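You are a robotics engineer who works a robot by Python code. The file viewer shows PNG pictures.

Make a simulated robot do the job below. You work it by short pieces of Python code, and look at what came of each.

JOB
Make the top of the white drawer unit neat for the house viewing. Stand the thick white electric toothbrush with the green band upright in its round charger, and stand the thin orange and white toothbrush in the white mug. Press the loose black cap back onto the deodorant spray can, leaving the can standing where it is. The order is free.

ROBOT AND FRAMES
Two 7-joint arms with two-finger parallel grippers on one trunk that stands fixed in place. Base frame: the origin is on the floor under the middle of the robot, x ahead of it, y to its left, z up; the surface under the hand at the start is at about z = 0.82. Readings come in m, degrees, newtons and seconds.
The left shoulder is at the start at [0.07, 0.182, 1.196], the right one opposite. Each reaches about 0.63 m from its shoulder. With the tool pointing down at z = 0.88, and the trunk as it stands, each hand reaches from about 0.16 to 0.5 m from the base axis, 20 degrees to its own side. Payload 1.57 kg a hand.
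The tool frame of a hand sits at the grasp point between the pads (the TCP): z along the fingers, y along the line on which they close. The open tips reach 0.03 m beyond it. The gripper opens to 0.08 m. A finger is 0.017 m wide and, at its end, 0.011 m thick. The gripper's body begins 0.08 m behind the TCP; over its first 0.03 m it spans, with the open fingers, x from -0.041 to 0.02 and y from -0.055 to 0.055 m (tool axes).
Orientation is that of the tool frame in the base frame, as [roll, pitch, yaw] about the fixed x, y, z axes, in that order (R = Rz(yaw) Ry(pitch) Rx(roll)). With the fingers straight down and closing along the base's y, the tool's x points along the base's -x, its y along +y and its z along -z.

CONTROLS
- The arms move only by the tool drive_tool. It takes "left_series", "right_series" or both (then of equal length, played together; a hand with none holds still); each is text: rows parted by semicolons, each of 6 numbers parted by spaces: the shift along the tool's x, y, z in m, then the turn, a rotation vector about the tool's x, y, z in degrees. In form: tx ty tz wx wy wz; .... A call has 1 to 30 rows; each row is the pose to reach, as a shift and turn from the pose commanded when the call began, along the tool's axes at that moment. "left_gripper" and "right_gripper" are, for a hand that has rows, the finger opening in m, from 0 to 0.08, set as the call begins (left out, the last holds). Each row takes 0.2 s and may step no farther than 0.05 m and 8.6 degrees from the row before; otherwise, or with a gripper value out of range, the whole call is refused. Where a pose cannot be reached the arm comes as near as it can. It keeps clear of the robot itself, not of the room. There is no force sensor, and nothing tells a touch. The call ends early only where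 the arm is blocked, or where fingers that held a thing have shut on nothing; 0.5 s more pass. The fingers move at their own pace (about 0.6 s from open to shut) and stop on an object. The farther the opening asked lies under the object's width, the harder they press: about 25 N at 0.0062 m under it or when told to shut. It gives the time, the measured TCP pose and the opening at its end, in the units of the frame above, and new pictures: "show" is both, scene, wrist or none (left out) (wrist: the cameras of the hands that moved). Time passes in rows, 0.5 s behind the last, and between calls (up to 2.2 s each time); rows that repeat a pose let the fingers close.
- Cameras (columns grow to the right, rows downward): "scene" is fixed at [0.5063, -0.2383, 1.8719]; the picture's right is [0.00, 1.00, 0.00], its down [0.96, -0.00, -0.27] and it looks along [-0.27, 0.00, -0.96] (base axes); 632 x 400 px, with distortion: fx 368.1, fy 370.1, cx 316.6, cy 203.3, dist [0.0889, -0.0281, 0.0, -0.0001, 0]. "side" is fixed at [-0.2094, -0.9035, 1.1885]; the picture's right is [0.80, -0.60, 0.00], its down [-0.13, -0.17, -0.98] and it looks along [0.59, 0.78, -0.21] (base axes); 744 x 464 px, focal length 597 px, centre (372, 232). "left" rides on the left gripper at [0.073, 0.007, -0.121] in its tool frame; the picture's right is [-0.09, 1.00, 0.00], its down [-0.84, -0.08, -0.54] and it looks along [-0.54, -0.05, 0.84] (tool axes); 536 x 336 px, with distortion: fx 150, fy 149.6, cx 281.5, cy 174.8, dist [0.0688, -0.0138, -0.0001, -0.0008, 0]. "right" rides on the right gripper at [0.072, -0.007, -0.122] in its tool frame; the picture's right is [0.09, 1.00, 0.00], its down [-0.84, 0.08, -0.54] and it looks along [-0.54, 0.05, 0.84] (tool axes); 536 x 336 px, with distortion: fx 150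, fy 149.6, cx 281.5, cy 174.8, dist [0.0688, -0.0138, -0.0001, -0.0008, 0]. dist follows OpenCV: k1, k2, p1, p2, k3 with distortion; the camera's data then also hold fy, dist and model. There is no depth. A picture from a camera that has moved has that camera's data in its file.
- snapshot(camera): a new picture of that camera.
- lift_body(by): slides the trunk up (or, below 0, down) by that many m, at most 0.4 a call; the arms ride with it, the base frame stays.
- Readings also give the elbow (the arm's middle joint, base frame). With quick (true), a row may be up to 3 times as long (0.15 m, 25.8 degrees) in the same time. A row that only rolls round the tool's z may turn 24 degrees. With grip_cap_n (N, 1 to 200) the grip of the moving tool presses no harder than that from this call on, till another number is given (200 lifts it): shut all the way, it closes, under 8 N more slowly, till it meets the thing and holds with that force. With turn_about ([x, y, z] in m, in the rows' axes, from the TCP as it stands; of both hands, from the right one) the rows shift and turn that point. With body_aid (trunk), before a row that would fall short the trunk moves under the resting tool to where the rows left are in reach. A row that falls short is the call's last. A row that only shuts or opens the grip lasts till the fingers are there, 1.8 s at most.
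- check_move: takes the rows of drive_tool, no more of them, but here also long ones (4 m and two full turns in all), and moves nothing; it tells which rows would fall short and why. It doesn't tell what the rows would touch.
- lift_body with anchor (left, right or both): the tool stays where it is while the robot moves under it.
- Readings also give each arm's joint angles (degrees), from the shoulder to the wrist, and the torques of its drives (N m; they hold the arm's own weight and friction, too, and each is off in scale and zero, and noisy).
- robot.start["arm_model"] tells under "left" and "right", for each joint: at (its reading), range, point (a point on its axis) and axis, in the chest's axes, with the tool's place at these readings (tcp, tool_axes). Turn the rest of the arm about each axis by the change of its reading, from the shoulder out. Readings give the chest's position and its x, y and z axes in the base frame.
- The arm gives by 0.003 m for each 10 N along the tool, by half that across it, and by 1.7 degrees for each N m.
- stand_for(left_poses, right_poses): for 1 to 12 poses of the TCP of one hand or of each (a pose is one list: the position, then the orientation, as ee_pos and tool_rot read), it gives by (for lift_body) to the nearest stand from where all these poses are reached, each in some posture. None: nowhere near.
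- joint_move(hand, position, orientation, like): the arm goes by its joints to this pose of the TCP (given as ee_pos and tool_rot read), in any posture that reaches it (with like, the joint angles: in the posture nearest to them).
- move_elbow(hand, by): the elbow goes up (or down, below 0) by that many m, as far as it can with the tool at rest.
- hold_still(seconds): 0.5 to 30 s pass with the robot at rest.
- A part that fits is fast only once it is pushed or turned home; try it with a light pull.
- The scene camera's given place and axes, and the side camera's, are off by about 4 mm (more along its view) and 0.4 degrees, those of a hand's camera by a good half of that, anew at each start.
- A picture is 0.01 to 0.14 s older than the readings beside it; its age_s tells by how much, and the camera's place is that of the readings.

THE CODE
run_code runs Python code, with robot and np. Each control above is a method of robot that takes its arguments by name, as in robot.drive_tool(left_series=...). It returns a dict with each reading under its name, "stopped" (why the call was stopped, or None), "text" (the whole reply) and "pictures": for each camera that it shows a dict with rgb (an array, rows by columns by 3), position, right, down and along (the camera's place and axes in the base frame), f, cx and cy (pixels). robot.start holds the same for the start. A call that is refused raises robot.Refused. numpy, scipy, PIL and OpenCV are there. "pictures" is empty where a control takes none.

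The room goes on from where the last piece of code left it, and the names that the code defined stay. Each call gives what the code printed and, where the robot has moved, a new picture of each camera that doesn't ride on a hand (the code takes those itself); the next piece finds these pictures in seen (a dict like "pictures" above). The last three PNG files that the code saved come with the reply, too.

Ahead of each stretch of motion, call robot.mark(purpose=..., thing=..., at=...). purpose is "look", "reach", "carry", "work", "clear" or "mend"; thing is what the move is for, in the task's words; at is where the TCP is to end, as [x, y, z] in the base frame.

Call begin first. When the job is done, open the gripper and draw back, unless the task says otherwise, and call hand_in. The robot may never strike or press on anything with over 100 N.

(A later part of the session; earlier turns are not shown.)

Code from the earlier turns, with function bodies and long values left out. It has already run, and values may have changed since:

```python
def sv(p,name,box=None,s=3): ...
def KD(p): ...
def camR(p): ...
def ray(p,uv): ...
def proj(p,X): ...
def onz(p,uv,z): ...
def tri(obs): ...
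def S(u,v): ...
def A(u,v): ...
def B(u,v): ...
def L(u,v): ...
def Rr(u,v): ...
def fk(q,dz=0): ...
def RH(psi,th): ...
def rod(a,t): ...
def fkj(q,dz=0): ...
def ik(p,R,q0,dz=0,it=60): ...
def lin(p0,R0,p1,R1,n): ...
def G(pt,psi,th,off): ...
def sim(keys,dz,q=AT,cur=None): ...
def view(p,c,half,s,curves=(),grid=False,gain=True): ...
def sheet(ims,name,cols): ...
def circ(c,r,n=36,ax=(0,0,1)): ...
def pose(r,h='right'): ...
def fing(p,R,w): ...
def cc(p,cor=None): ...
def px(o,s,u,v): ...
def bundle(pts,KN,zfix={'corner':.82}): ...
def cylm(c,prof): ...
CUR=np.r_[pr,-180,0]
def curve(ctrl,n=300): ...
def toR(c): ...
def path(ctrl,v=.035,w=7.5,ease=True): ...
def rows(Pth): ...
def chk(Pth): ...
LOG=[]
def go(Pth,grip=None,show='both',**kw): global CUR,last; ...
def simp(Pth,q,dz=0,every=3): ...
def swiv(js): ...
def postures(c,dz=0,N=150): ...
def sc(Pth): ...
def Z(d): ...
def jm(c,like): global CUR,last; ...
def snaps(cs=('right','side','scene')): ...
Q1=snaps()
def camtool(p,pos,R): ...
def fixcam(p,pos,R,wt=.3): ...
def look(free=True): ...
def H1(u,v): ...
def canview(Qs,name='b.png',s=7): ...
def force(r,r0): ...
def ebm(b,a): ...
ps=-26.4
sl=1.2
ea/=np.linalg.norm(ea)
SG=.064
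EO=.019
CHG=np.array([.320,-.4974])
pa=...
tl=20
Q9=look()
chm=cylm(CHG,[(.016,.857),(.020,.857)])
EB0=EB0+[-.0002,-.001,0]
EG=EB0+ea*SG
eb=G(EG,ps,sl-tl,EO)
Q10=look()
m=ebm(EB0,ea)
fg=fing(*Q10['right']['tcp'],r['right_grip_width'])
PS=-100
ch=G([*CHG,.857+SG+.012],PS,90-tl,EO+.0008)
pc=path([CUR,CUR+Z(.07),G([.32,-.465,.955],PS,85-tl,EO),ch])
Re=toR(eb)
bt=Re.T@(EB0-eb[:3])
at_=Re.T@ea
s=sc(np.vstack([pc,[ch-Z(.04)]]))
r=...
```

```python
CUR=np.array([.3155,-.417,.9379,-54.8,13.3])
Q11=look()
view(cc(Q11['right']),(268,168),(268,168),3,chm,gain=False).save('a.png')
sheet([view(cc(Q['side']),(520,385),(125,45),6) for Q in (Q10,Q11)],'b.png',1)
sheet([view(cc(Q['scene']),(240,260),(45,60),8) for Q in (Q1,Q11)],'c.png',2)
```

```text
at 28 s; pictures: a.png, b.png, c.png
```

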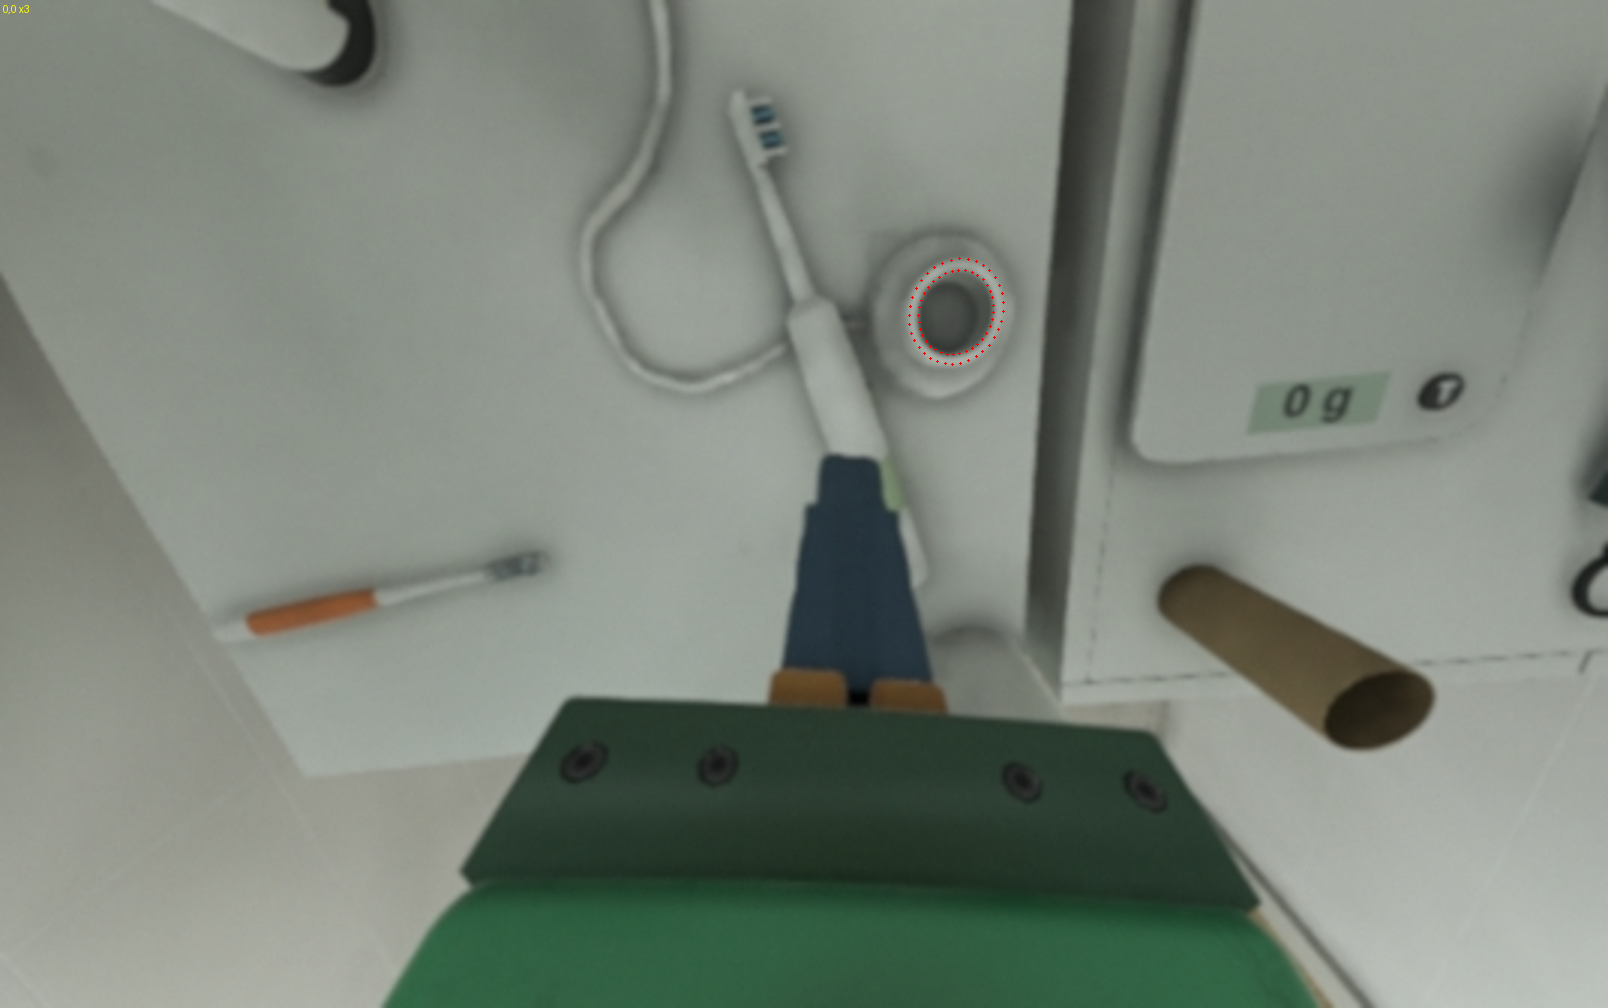

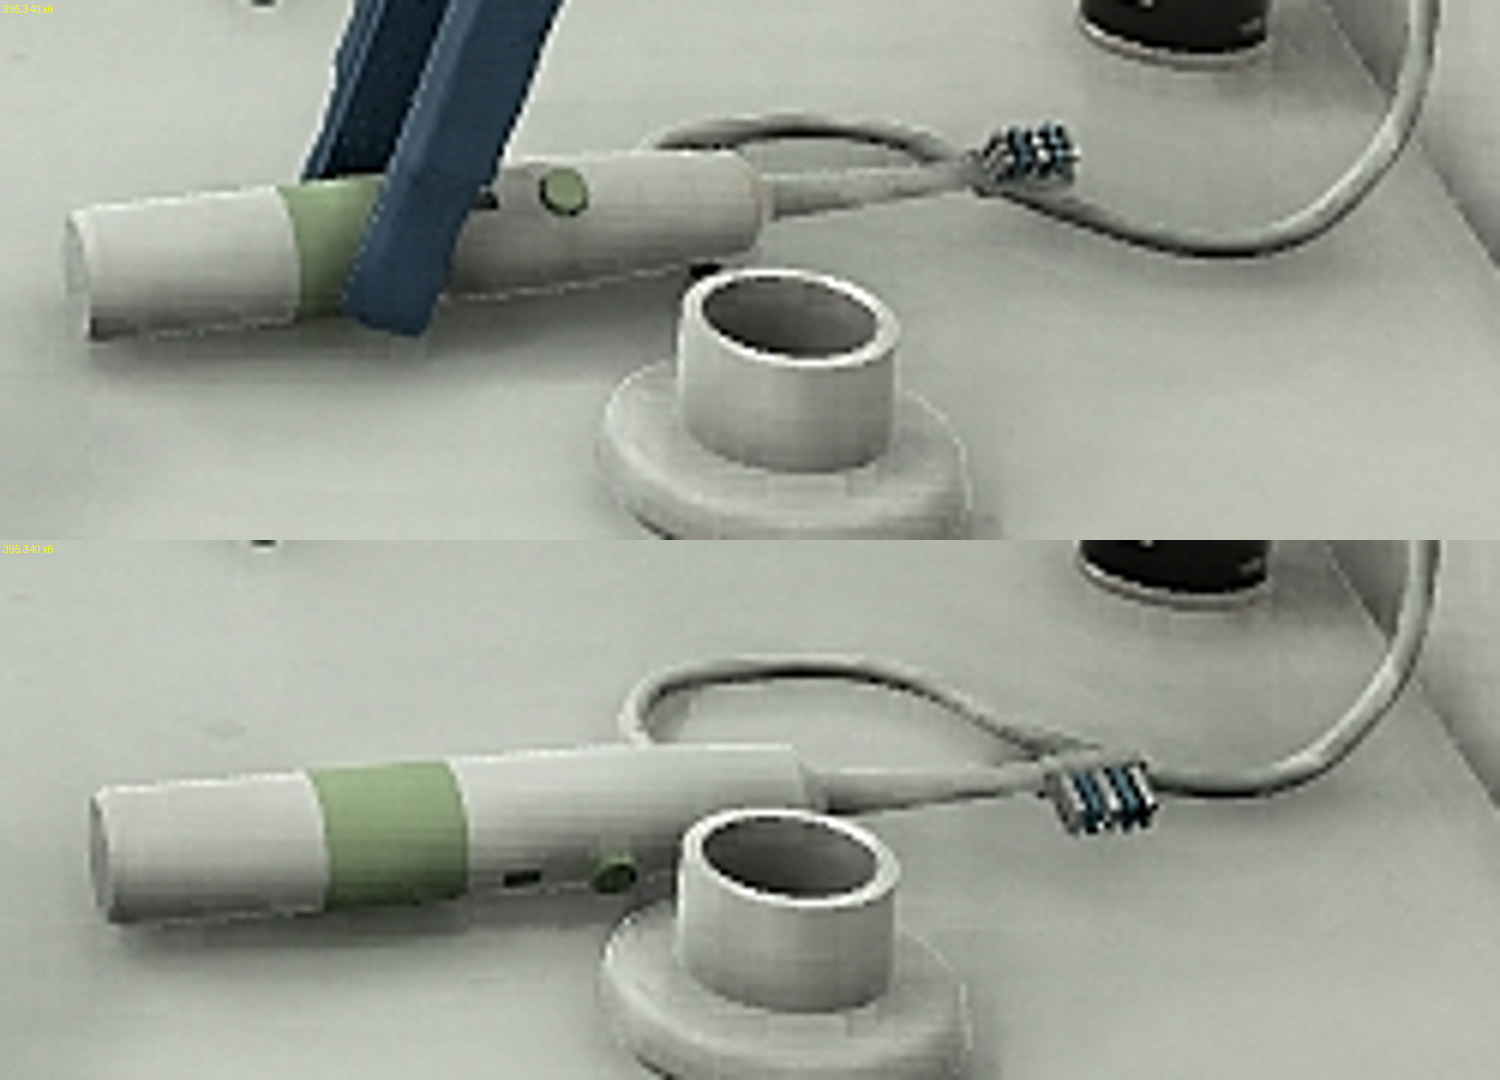

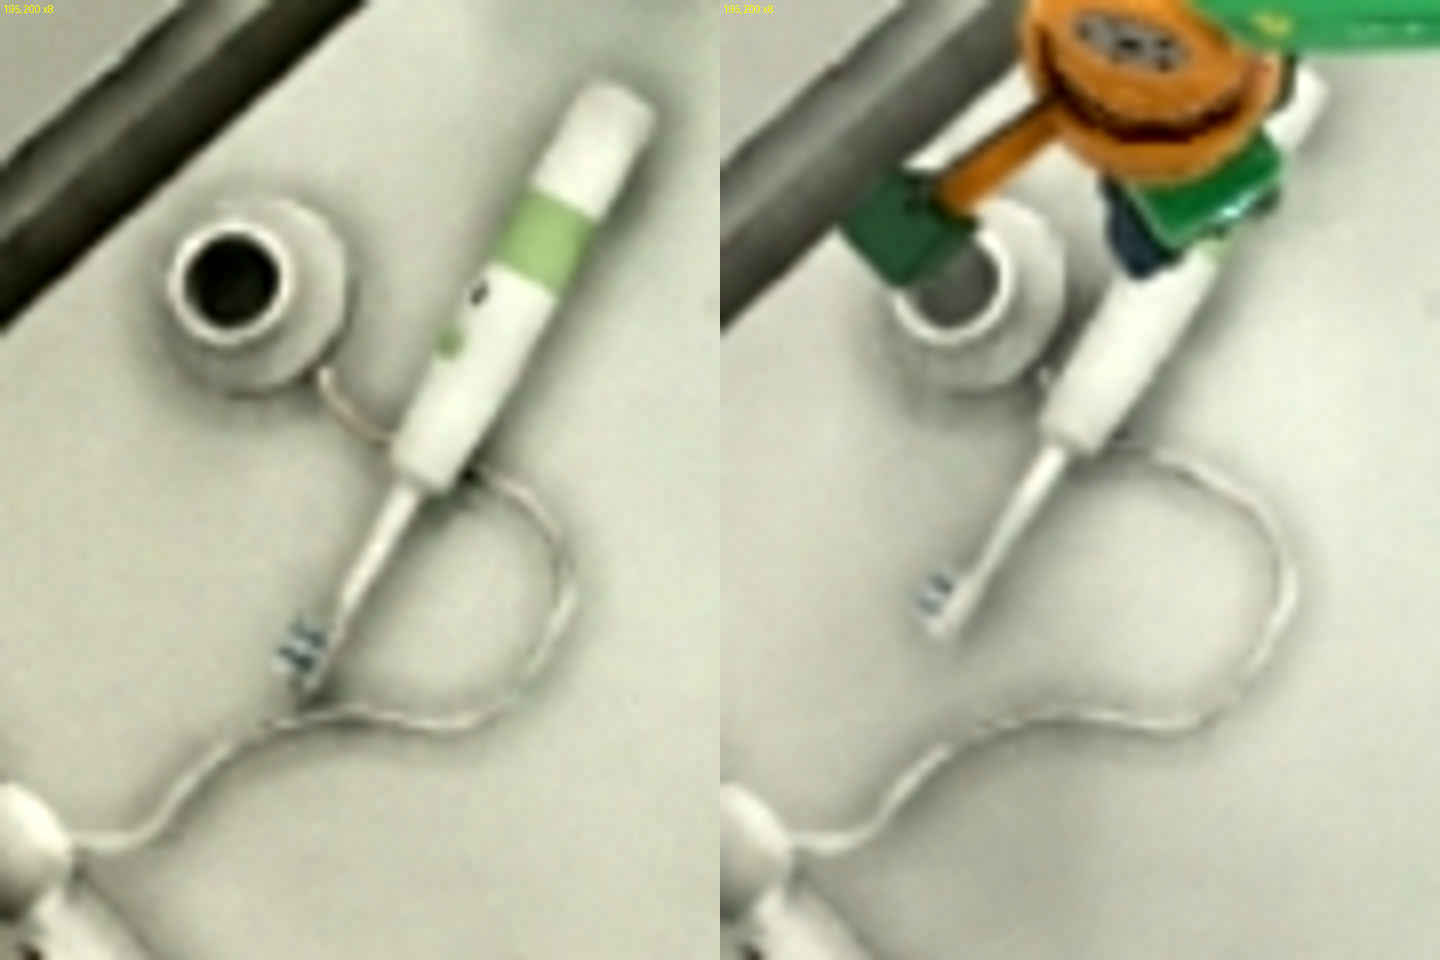

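```python
sd,rg,sn=[cc(Q11[c]) for c in ('side','right','scene')]
top,res=tri([(sd,px((395,340),6,815,250)),(rg,px((0,0),3,805,302)),(sn,px((195,200),8,338,448))]);print(top,res)
base=onz(sd,px((395,340),6,103,313),.8355);tip=onz(rg,px((0,0),3,738,92),.838);print(base,tip,onz(sn,px((195,200),8,218,637),.838))
ea2=(top-base)/np.linalg.norm(top-base);print(ea2,np.degrees(np.arctan2(ea2[1],ea2[0])),np.linalg.norm(top-base))
def ebm(b,a): return [circ(b+a*s,rr,24,a) for s,rr in [(0,.014),(.044,.014),(.074,.014),(.15,.0115)]]+[np.array([b+a*s for s in np.arange(0,.236,.005)])]
m=ebm(base,ea2)
view(sd,(500,390),(100,30),7,m).save('a.png')
view(rg,(280,115),(60,95),6,m+cylm(CHG,[(.034,.826),(.016,.833)])).save('b.png')
for c,r in LOG[-4:]:print(r['time'],r['right_grip_width'])
view(cc(Q10['side']),(462,380),(25,25),22,[fing(*Q10['right']['tcp'],.027)]).save('c.png')
```

```text
[ 0.3747 -0.461   0.8401] [array([-0.4, -0. ]), array([ 0.1, -0.9]), array([ 0.2, -0.1])]
[ 0.2418 -0.3833  0.8355] [ 0.4386 -0.4999  0.838 ] [ 0.4381 -0.4984  0.838 ]
[ 0.863  -0.5043  0.0298] -30.297770871464138 0.15397078161848227
22.2 0.0664
23.4 0.0482
24.7 0.0269
27.5 0.0
at 28 s; pictures: a.png, b.png, c.png
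```

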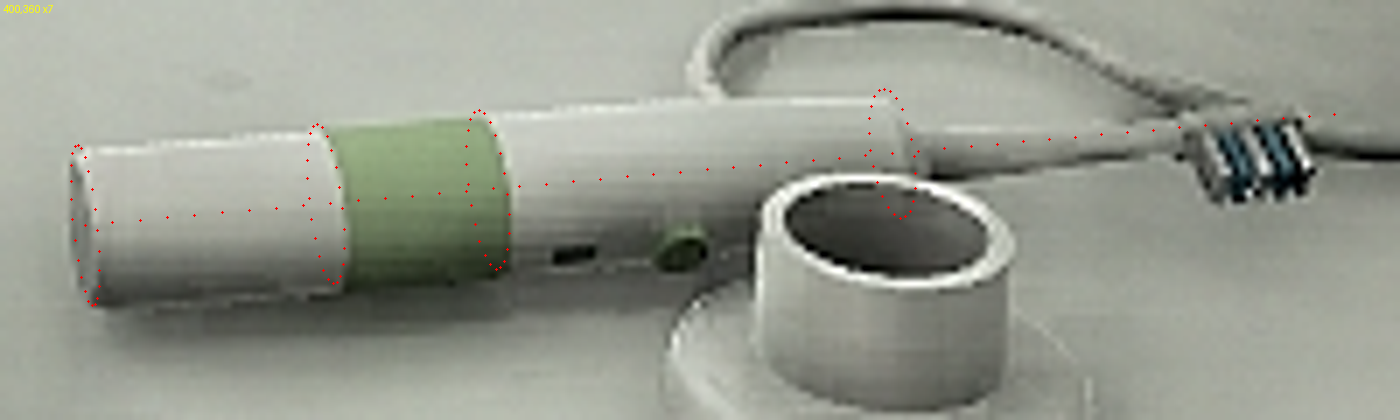

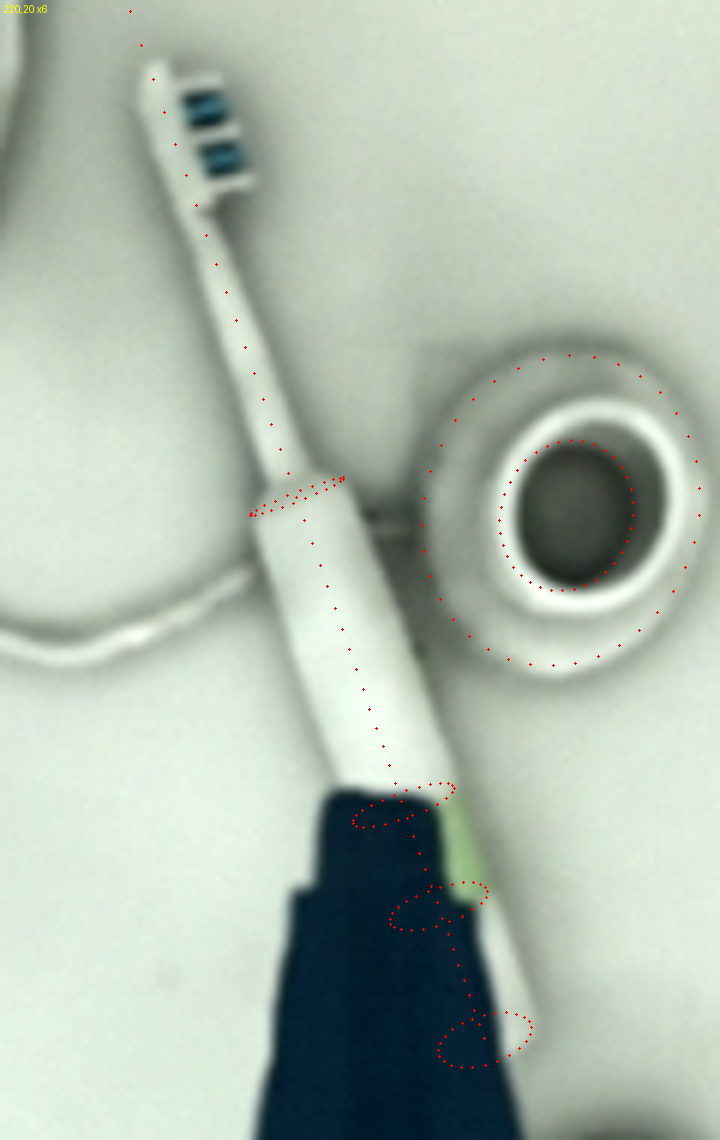

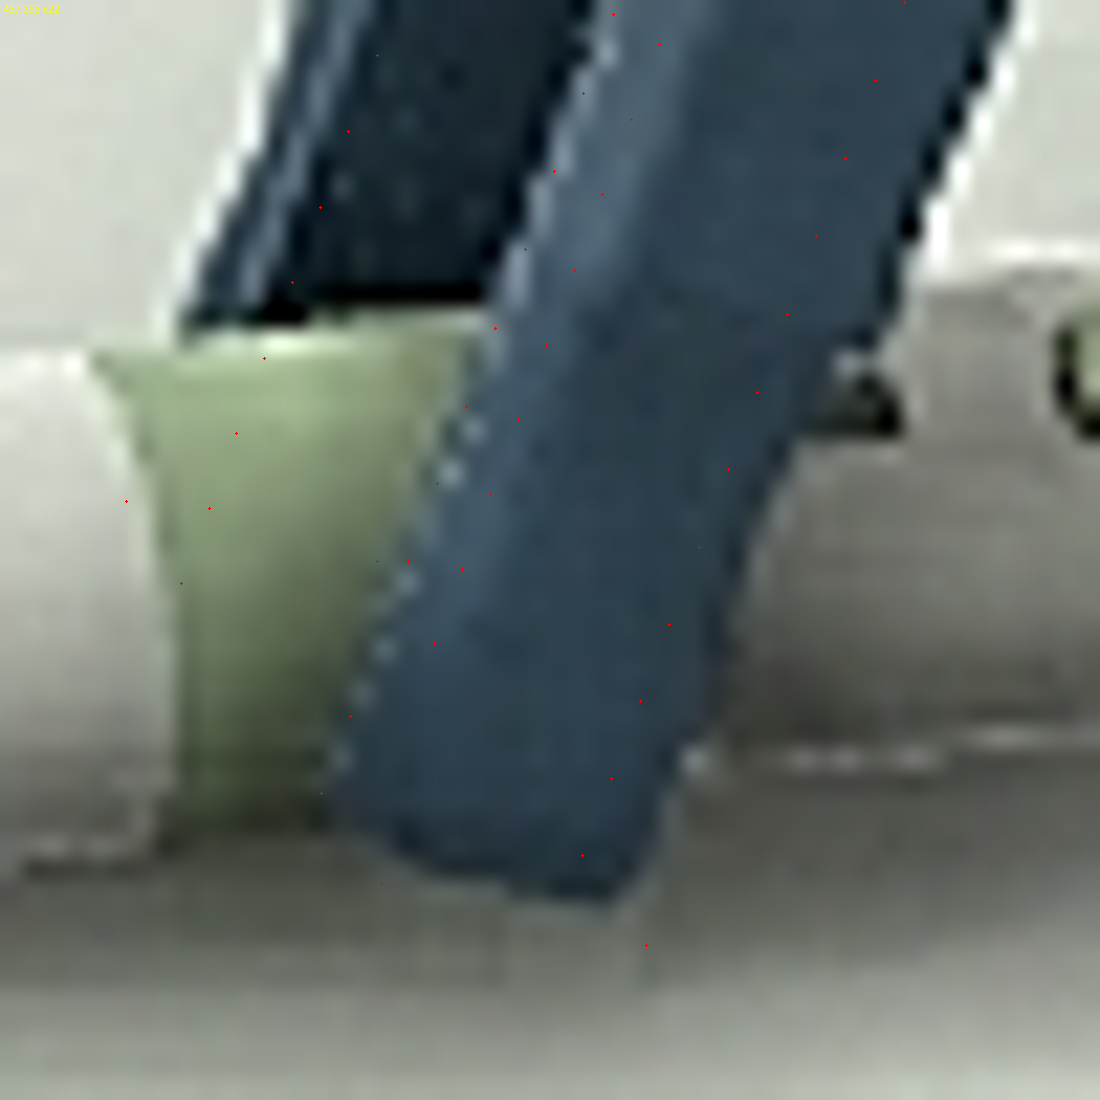

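```python
EB0=np.array([.2413,-.384,.835]);ps=-30.2;sl=1.2
ea=np.array([np.cos(np.radians(ps)),np.sin(np.radians(ps)),np.tan(np.radians(sl))]);ea/=np.linalg.norm(ea)
SG=.071;EG=EB0+ea*SG;EO=.0148
for tl in [5,10,15]:
    eb=G(EG,ps,sl-tl,EO)
    pa=path([CUR,eb+Z(.055),eb+Z(.03),eb],v=.03)
    print(tl,eb,len(pa),sc(pa))
    for psi in [-95,-105,-115]:
        ch=G([*CHG,.857+SG+.012],psi,90-tl,EO)
        pc=path([eb,eb+Z(.08),G([.32,-.465,.962],psi,85-tl,EO),ch])
        rt=G([*CHG,.915],psi,90-tl,EO+.06)
        print('  ',psi,len(pc),sc(np.vstack([pa[1::2],[eb],pc,[ch-Z(.036),rt]])))
```

```text
5 [  0.3035  -0.4202   0.8513 -30.2     -3.8   ] 8 OK
   -95 18 row 17: joint 2, 5 at its end (1 is at the shoulder) n=9
   -105 18 row 17: joint 2, 5 at its end (1 is at the shoulder) n=6
   -115 19 row 24: the arm is stretched n=3
10 [  0.3046  -0.4208   0.8511 -30.2     -8.8   ] 8 OK
   -95 18 row 18: joint 2, 5 at its end (1 is at the shoulder) n=8
   -105 18 OK
   -115 19 row 25: the arm is stretched n=2
15 [  0.3057  -0.4215   0.8509 -30.2    -13.8   ] 9 OK
   -95 18 OK
   -105 18 OK
   -115 19 row 25: the arm is stretched n=1
at 28 s; pictures: scene, side
```

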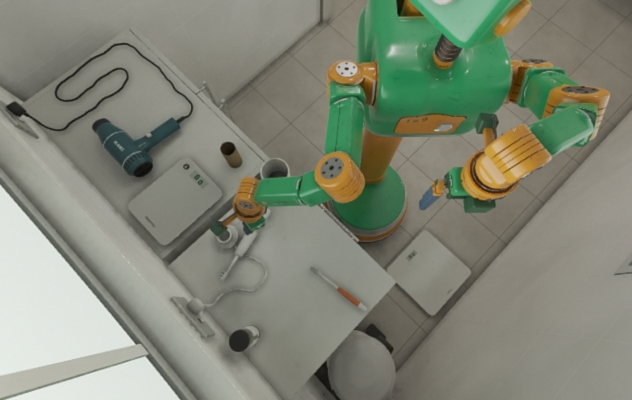

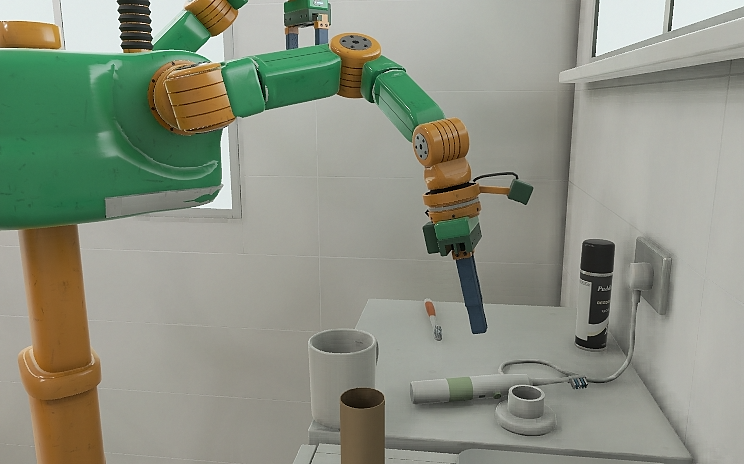

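```python
tl=12;EO=.015
eb=G(EG,ps,sl-tl,EO)
pa=path([CUR,eb+Z(.06),eb+Z(.035),eb],v=.028)
print(sc(pa))
robot.mark(purpose='mend',thing='electric toothbrush',at=eb[:3].tolist())
r=go(pa,grip=.044,show=None)
Q12=look();m=ebm(EB0,ea);fg=fing(*Q12['right']['tcp'],r['right_grip_width'])
view(cc(Q12['right']),(300,140),(100,90),6,m+[fg]+chm).save('a.png')
view(cc(Q12['side']),(480,370),(80,50),9,m+[fg]+chm).save('b.png')
```

```text
OK
rows 9 stopped None pos [ 0.3054 -0.4233  0.8512] err mm [ 0.3207 -2.1796 -0.0212] rot err [-0.05 -0.09 -0.1 ] grip 0.0438
  q [80.7, 20.0, 122.2, 53.4, 71.7, 69.5, -39.8] tau [5.16, 1.18, -2.12, -0.82, -0.09, 0.17, 0.03] elbow [0.2638, -0.2755, 1.1509] chest [0.0029, -0.0024, 1.195]
at 30 s; pictures: scene, side, a.png, b.png
```

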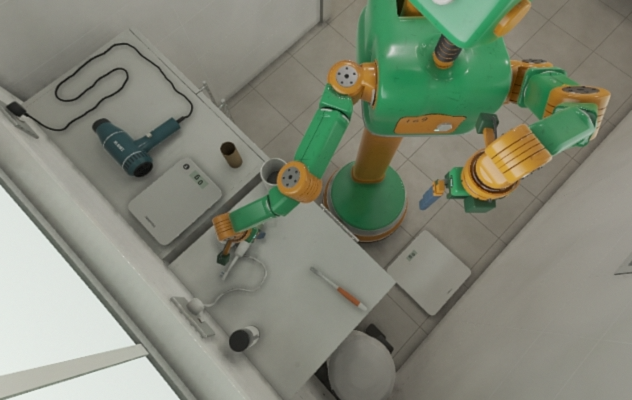

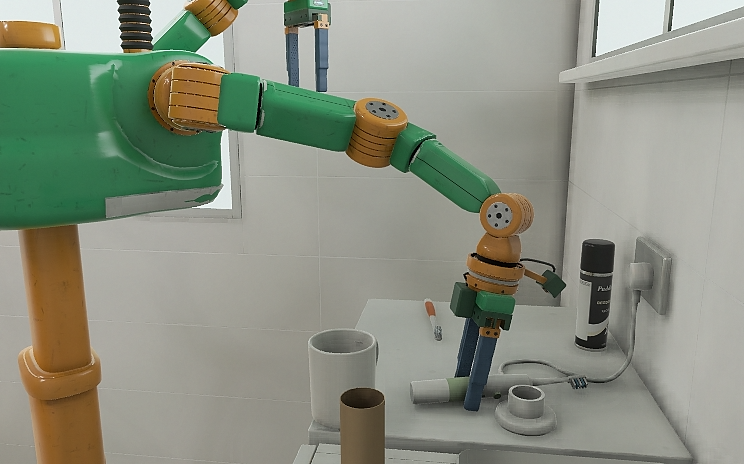

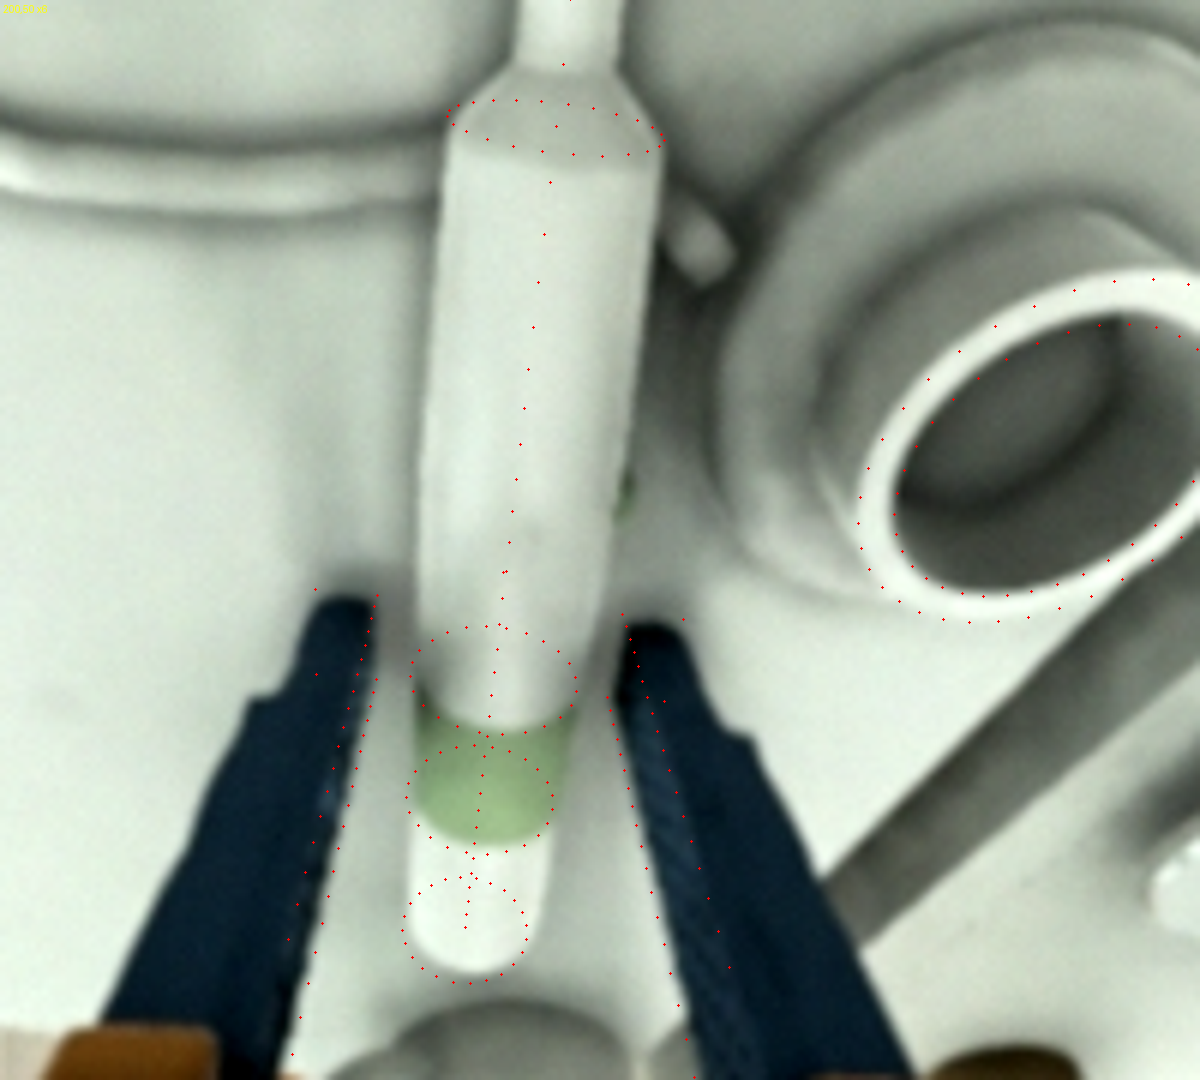

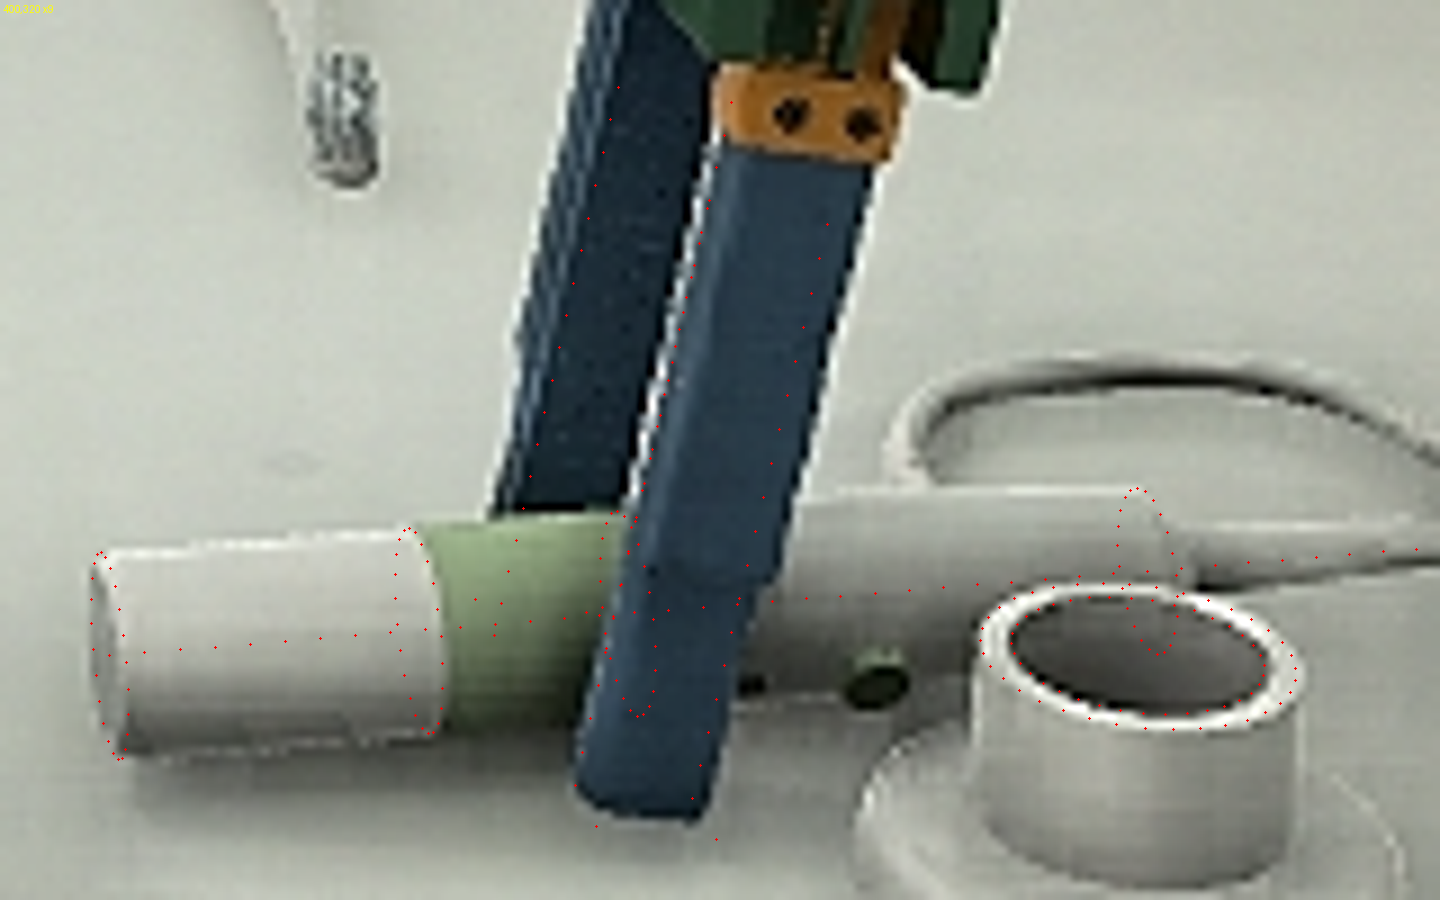

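```python
rb=last
r=go(np.array([CUR]),grip=0.0,show=None);print(force(r,rb))
Q13=look()
if .024<r['right_grip_width']<.031:
    PS=-104
    ch=G([*CHG,.857+SG+.012],PS,90-tl,EO)
    robot.mark(purpose='carry',thing='electric toothbrush',at=(ch-Z(.036))[:3].tolist())
    r=go(path([CUR,CUR+Z(.03)],v=.012),show=None)
Q14=look()
sheet([view(cc(Q['side']),(500,365),(105,45),7) for Q in (Q13,Q14)],'b.png',1)
sheet([view(cc(Q['right']),(290,120),(55,115),5) for Q in (Q13,Q14)],'a.png',2)
```

```text
rows 1 stopped None pos [ 0.3073 -0.4228  0.8513] err mm [ 2.2207 -1.6796  0.0788] rot err [ 0.08 -0.05 -0.12] grip 0.0269
  q [80.3, 20.4, 122.1, 52.3, 71.6, 69.9, -39.2] tau [5.88, 0.75, -1.97, -0.31, -0.04, -0.04, 0.01] elbow [0.2634, -0.2768, 1.1478] chest [0.0028, -0.0023, 1.195]
[0.2 0.9 1.8]
rows 5 stopped None pos [ 0.308  -0.4236  0.8822] err mm [ 2.9207 -2.4796  0.9788] rot err [ 0.08 -0.05 -0.12] grip 0.0269
  q [86.5, 18.0, 119.2, 59.3, 69.9, 72.0, -42.1] tau [6.36, 0.29, -2.49, -0.45, -0.12, 0.19, -0.05] elbow [0.2706, -0.266, 1.1749] chest [0.0031, -0.0026, 1.195]
at 32 s; pictures: scene, side, b.png, a.png
```

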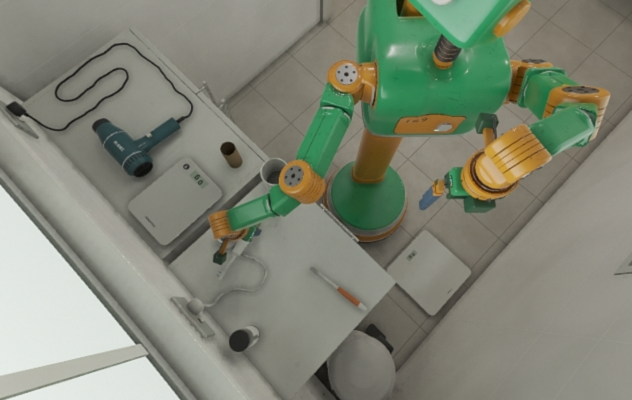

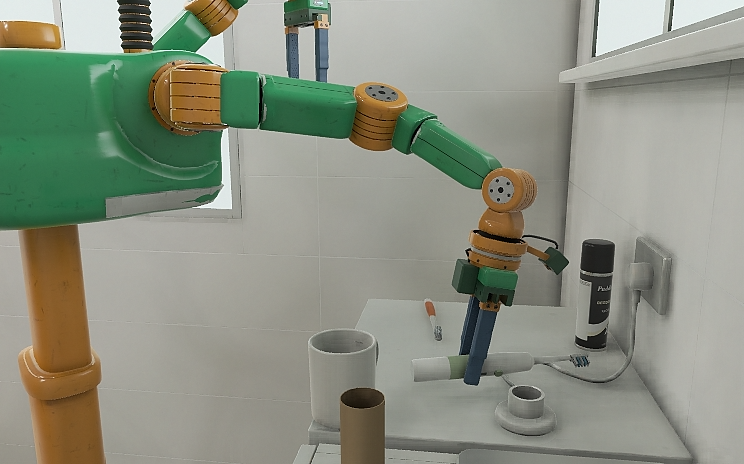

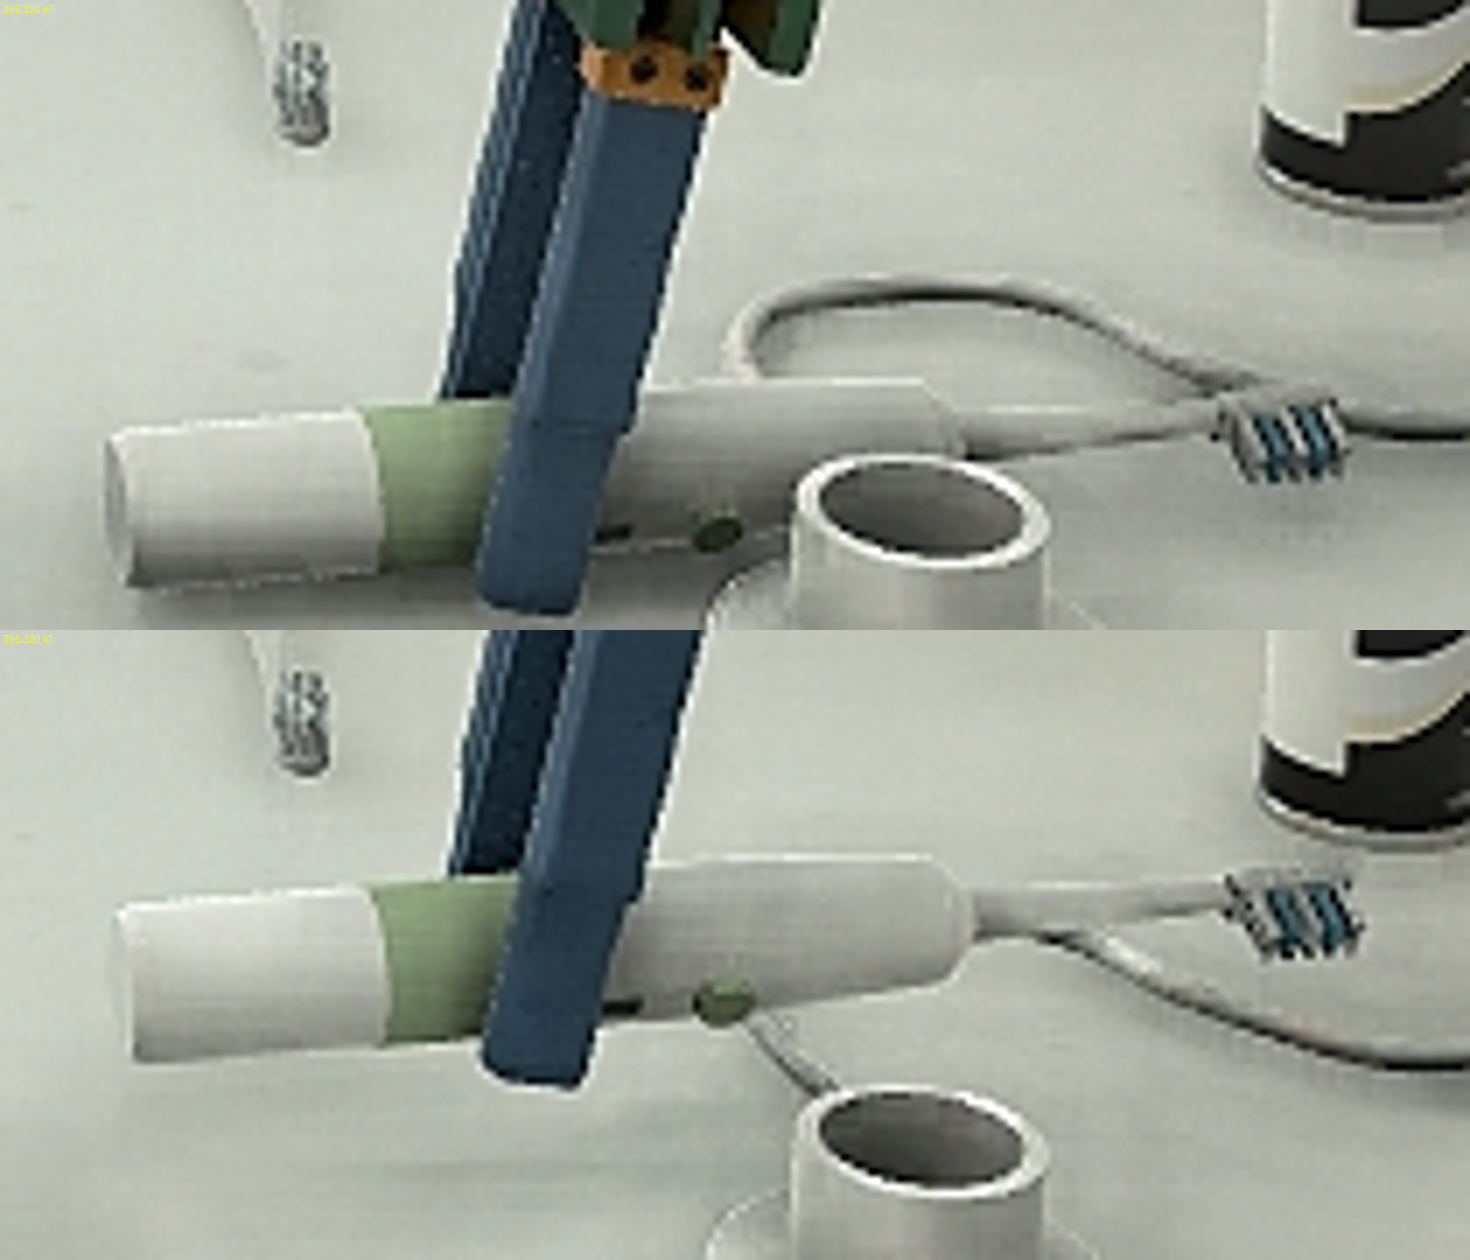

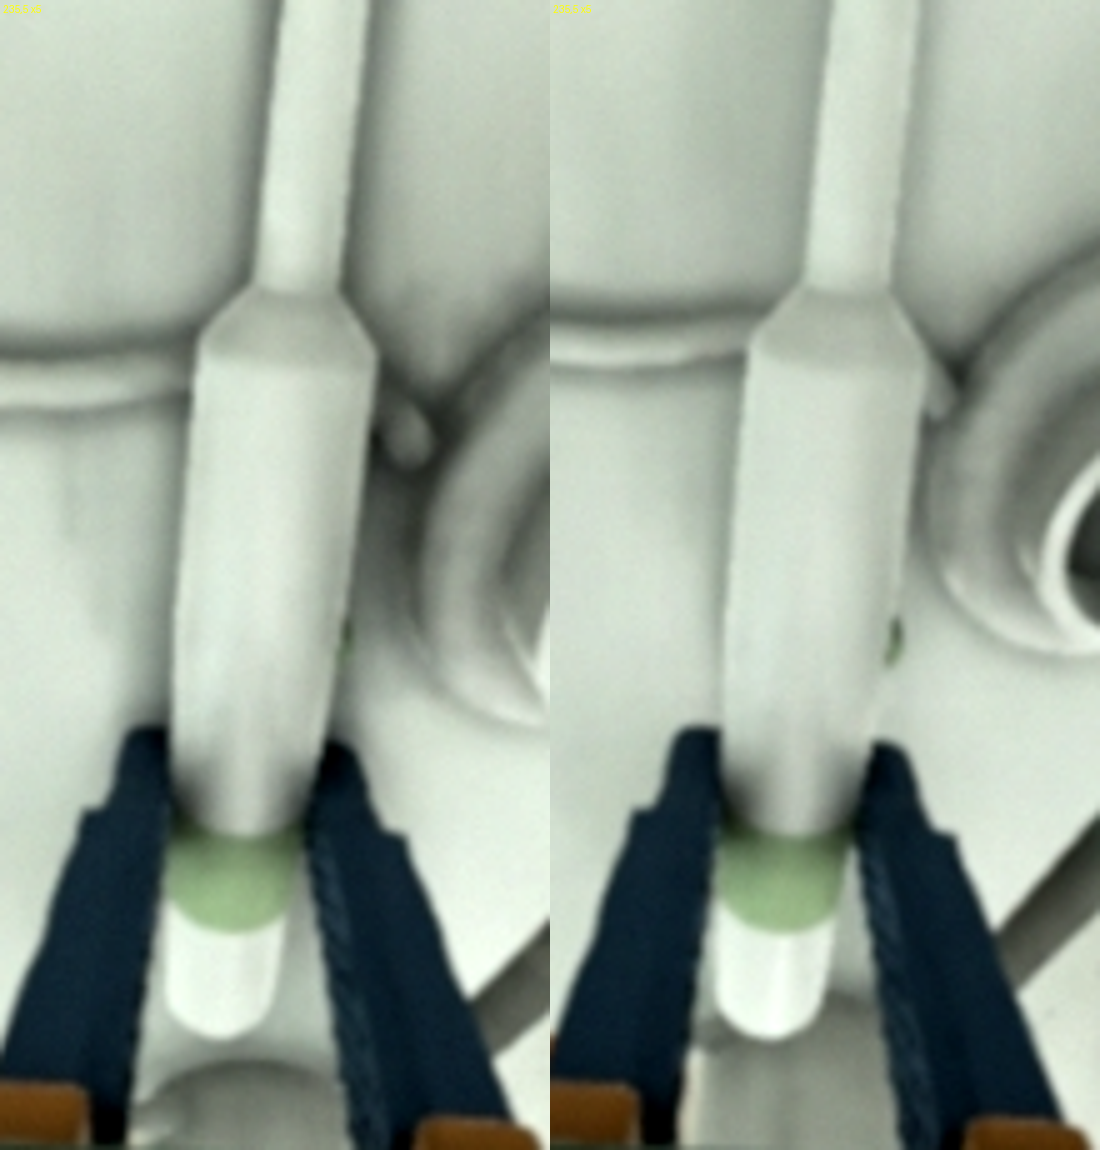

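```python
CUR=CUR+[.0018,-.002,.0003,0,0]
tp,R=Q13['right']['tcp'];bt=toR(eb).T@(EB0-(eb[:3]+[.0015,-.002,0]));bt[1]=0;at_=toR(eb).T@ea;print(bt,at_)
Rc=RH(PS,90-tl);ch=np.r_[np.array([*CHG,.869])-Rc@bt,PS,90-tl]
pc=path([CUR,CUR+Z(.035),G([.32,-.465,.962],PS,85-tl,EO),ch],v=.025,w=5.8)
for c in pc:
    b=c[:3]+toR(c)@bt;a=toR(c)@at_;L_=b+np.outer(np.arange(0,.23,.005),a)
    d=np.hypot(np.maximum(np.linalg.norm(L_[:,:2]-CHG,axis=1)-.02,0),np.maximum(L_[:,2]-.857,0)).min()
    print(round(b[2],3),round(d,3),end=' | ')
s=sc(np.vstack([pc,[ch-Z(.02),ch-Z(.038)]]));print(len(pc),s)
def ebview(Q):
    tp,R=Q['right']['tcp'];b=tp+R@bt;a=R@at_;m=ebm(b,a);print(b,a)
    p=cc(Q['right']);sheet([view(p,(280,180),(40,60),8,m+chm),view(p,(280,180),(40,60),8)],'a.png',2)
    p=cc(Q['side']);sheet([view(p,(535,320),(50,125),5,m+chm),view(p,(527,380),(35,60),10,m+chm)],'b.png',2)
    p=cc(Q['scene']);view(p,proj(p,[*CHG,.95])[0],(45,40),11,m+chm).save('c.png')
if s=='OK':
    robot.mark(purpose='carry',thing='electric toothbrush',at=(ch-Z(.036))[:3].tolist())
    r=go(pc,show=None)
    Q15=look();ebview(Q15)
```

```text
[-0.0717  0.      0.0302] [ 0.9781  0.     -0.2079]
0.874 0.043 | 0.881 0.049 | 0.884 0.056 | 0.884 0.062 | 0.884 0.066 | 0.883 0.07 | 0.882 0.073 | 0.881 0.074 | 0.88 0.075 | 0.879 0.075 | 0.878 0.074 | 0.878 0.072 | 0.877 0.068 | 0.877 0.064 | 0.877 0.058 | 0.877 0.05 | 0.877 0.042 | 0.877 0.034 | 0.877 0.025 | 0.876 0.019 | 0.873 0.016 | 0.869 0.012 | 22 OK
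rows 22 stopped None pos [ 0.3228 -0.4823  0.9462] err mm [-0.7379  0.9104  0.7794] rot err [ 0.18 -0.11  0.09] grip 0.0269
  q [77.9, -7.4, 134.2, 66.1, 143.5, -50.3, -37.9] tau [6.08, 0.83, -2.79, -0.33, -0.53, -0.88, 0.0] elbow [0.2805, -0.1705, 1.1336] chest [0.0032, -0.0021, 1.1959]
[ 0.3194 -0.4964  0.8693] [-0.0019 -0.0031  1.    ]
at 37 s; pictures: scene, side, a.png, b.png, c.png
```

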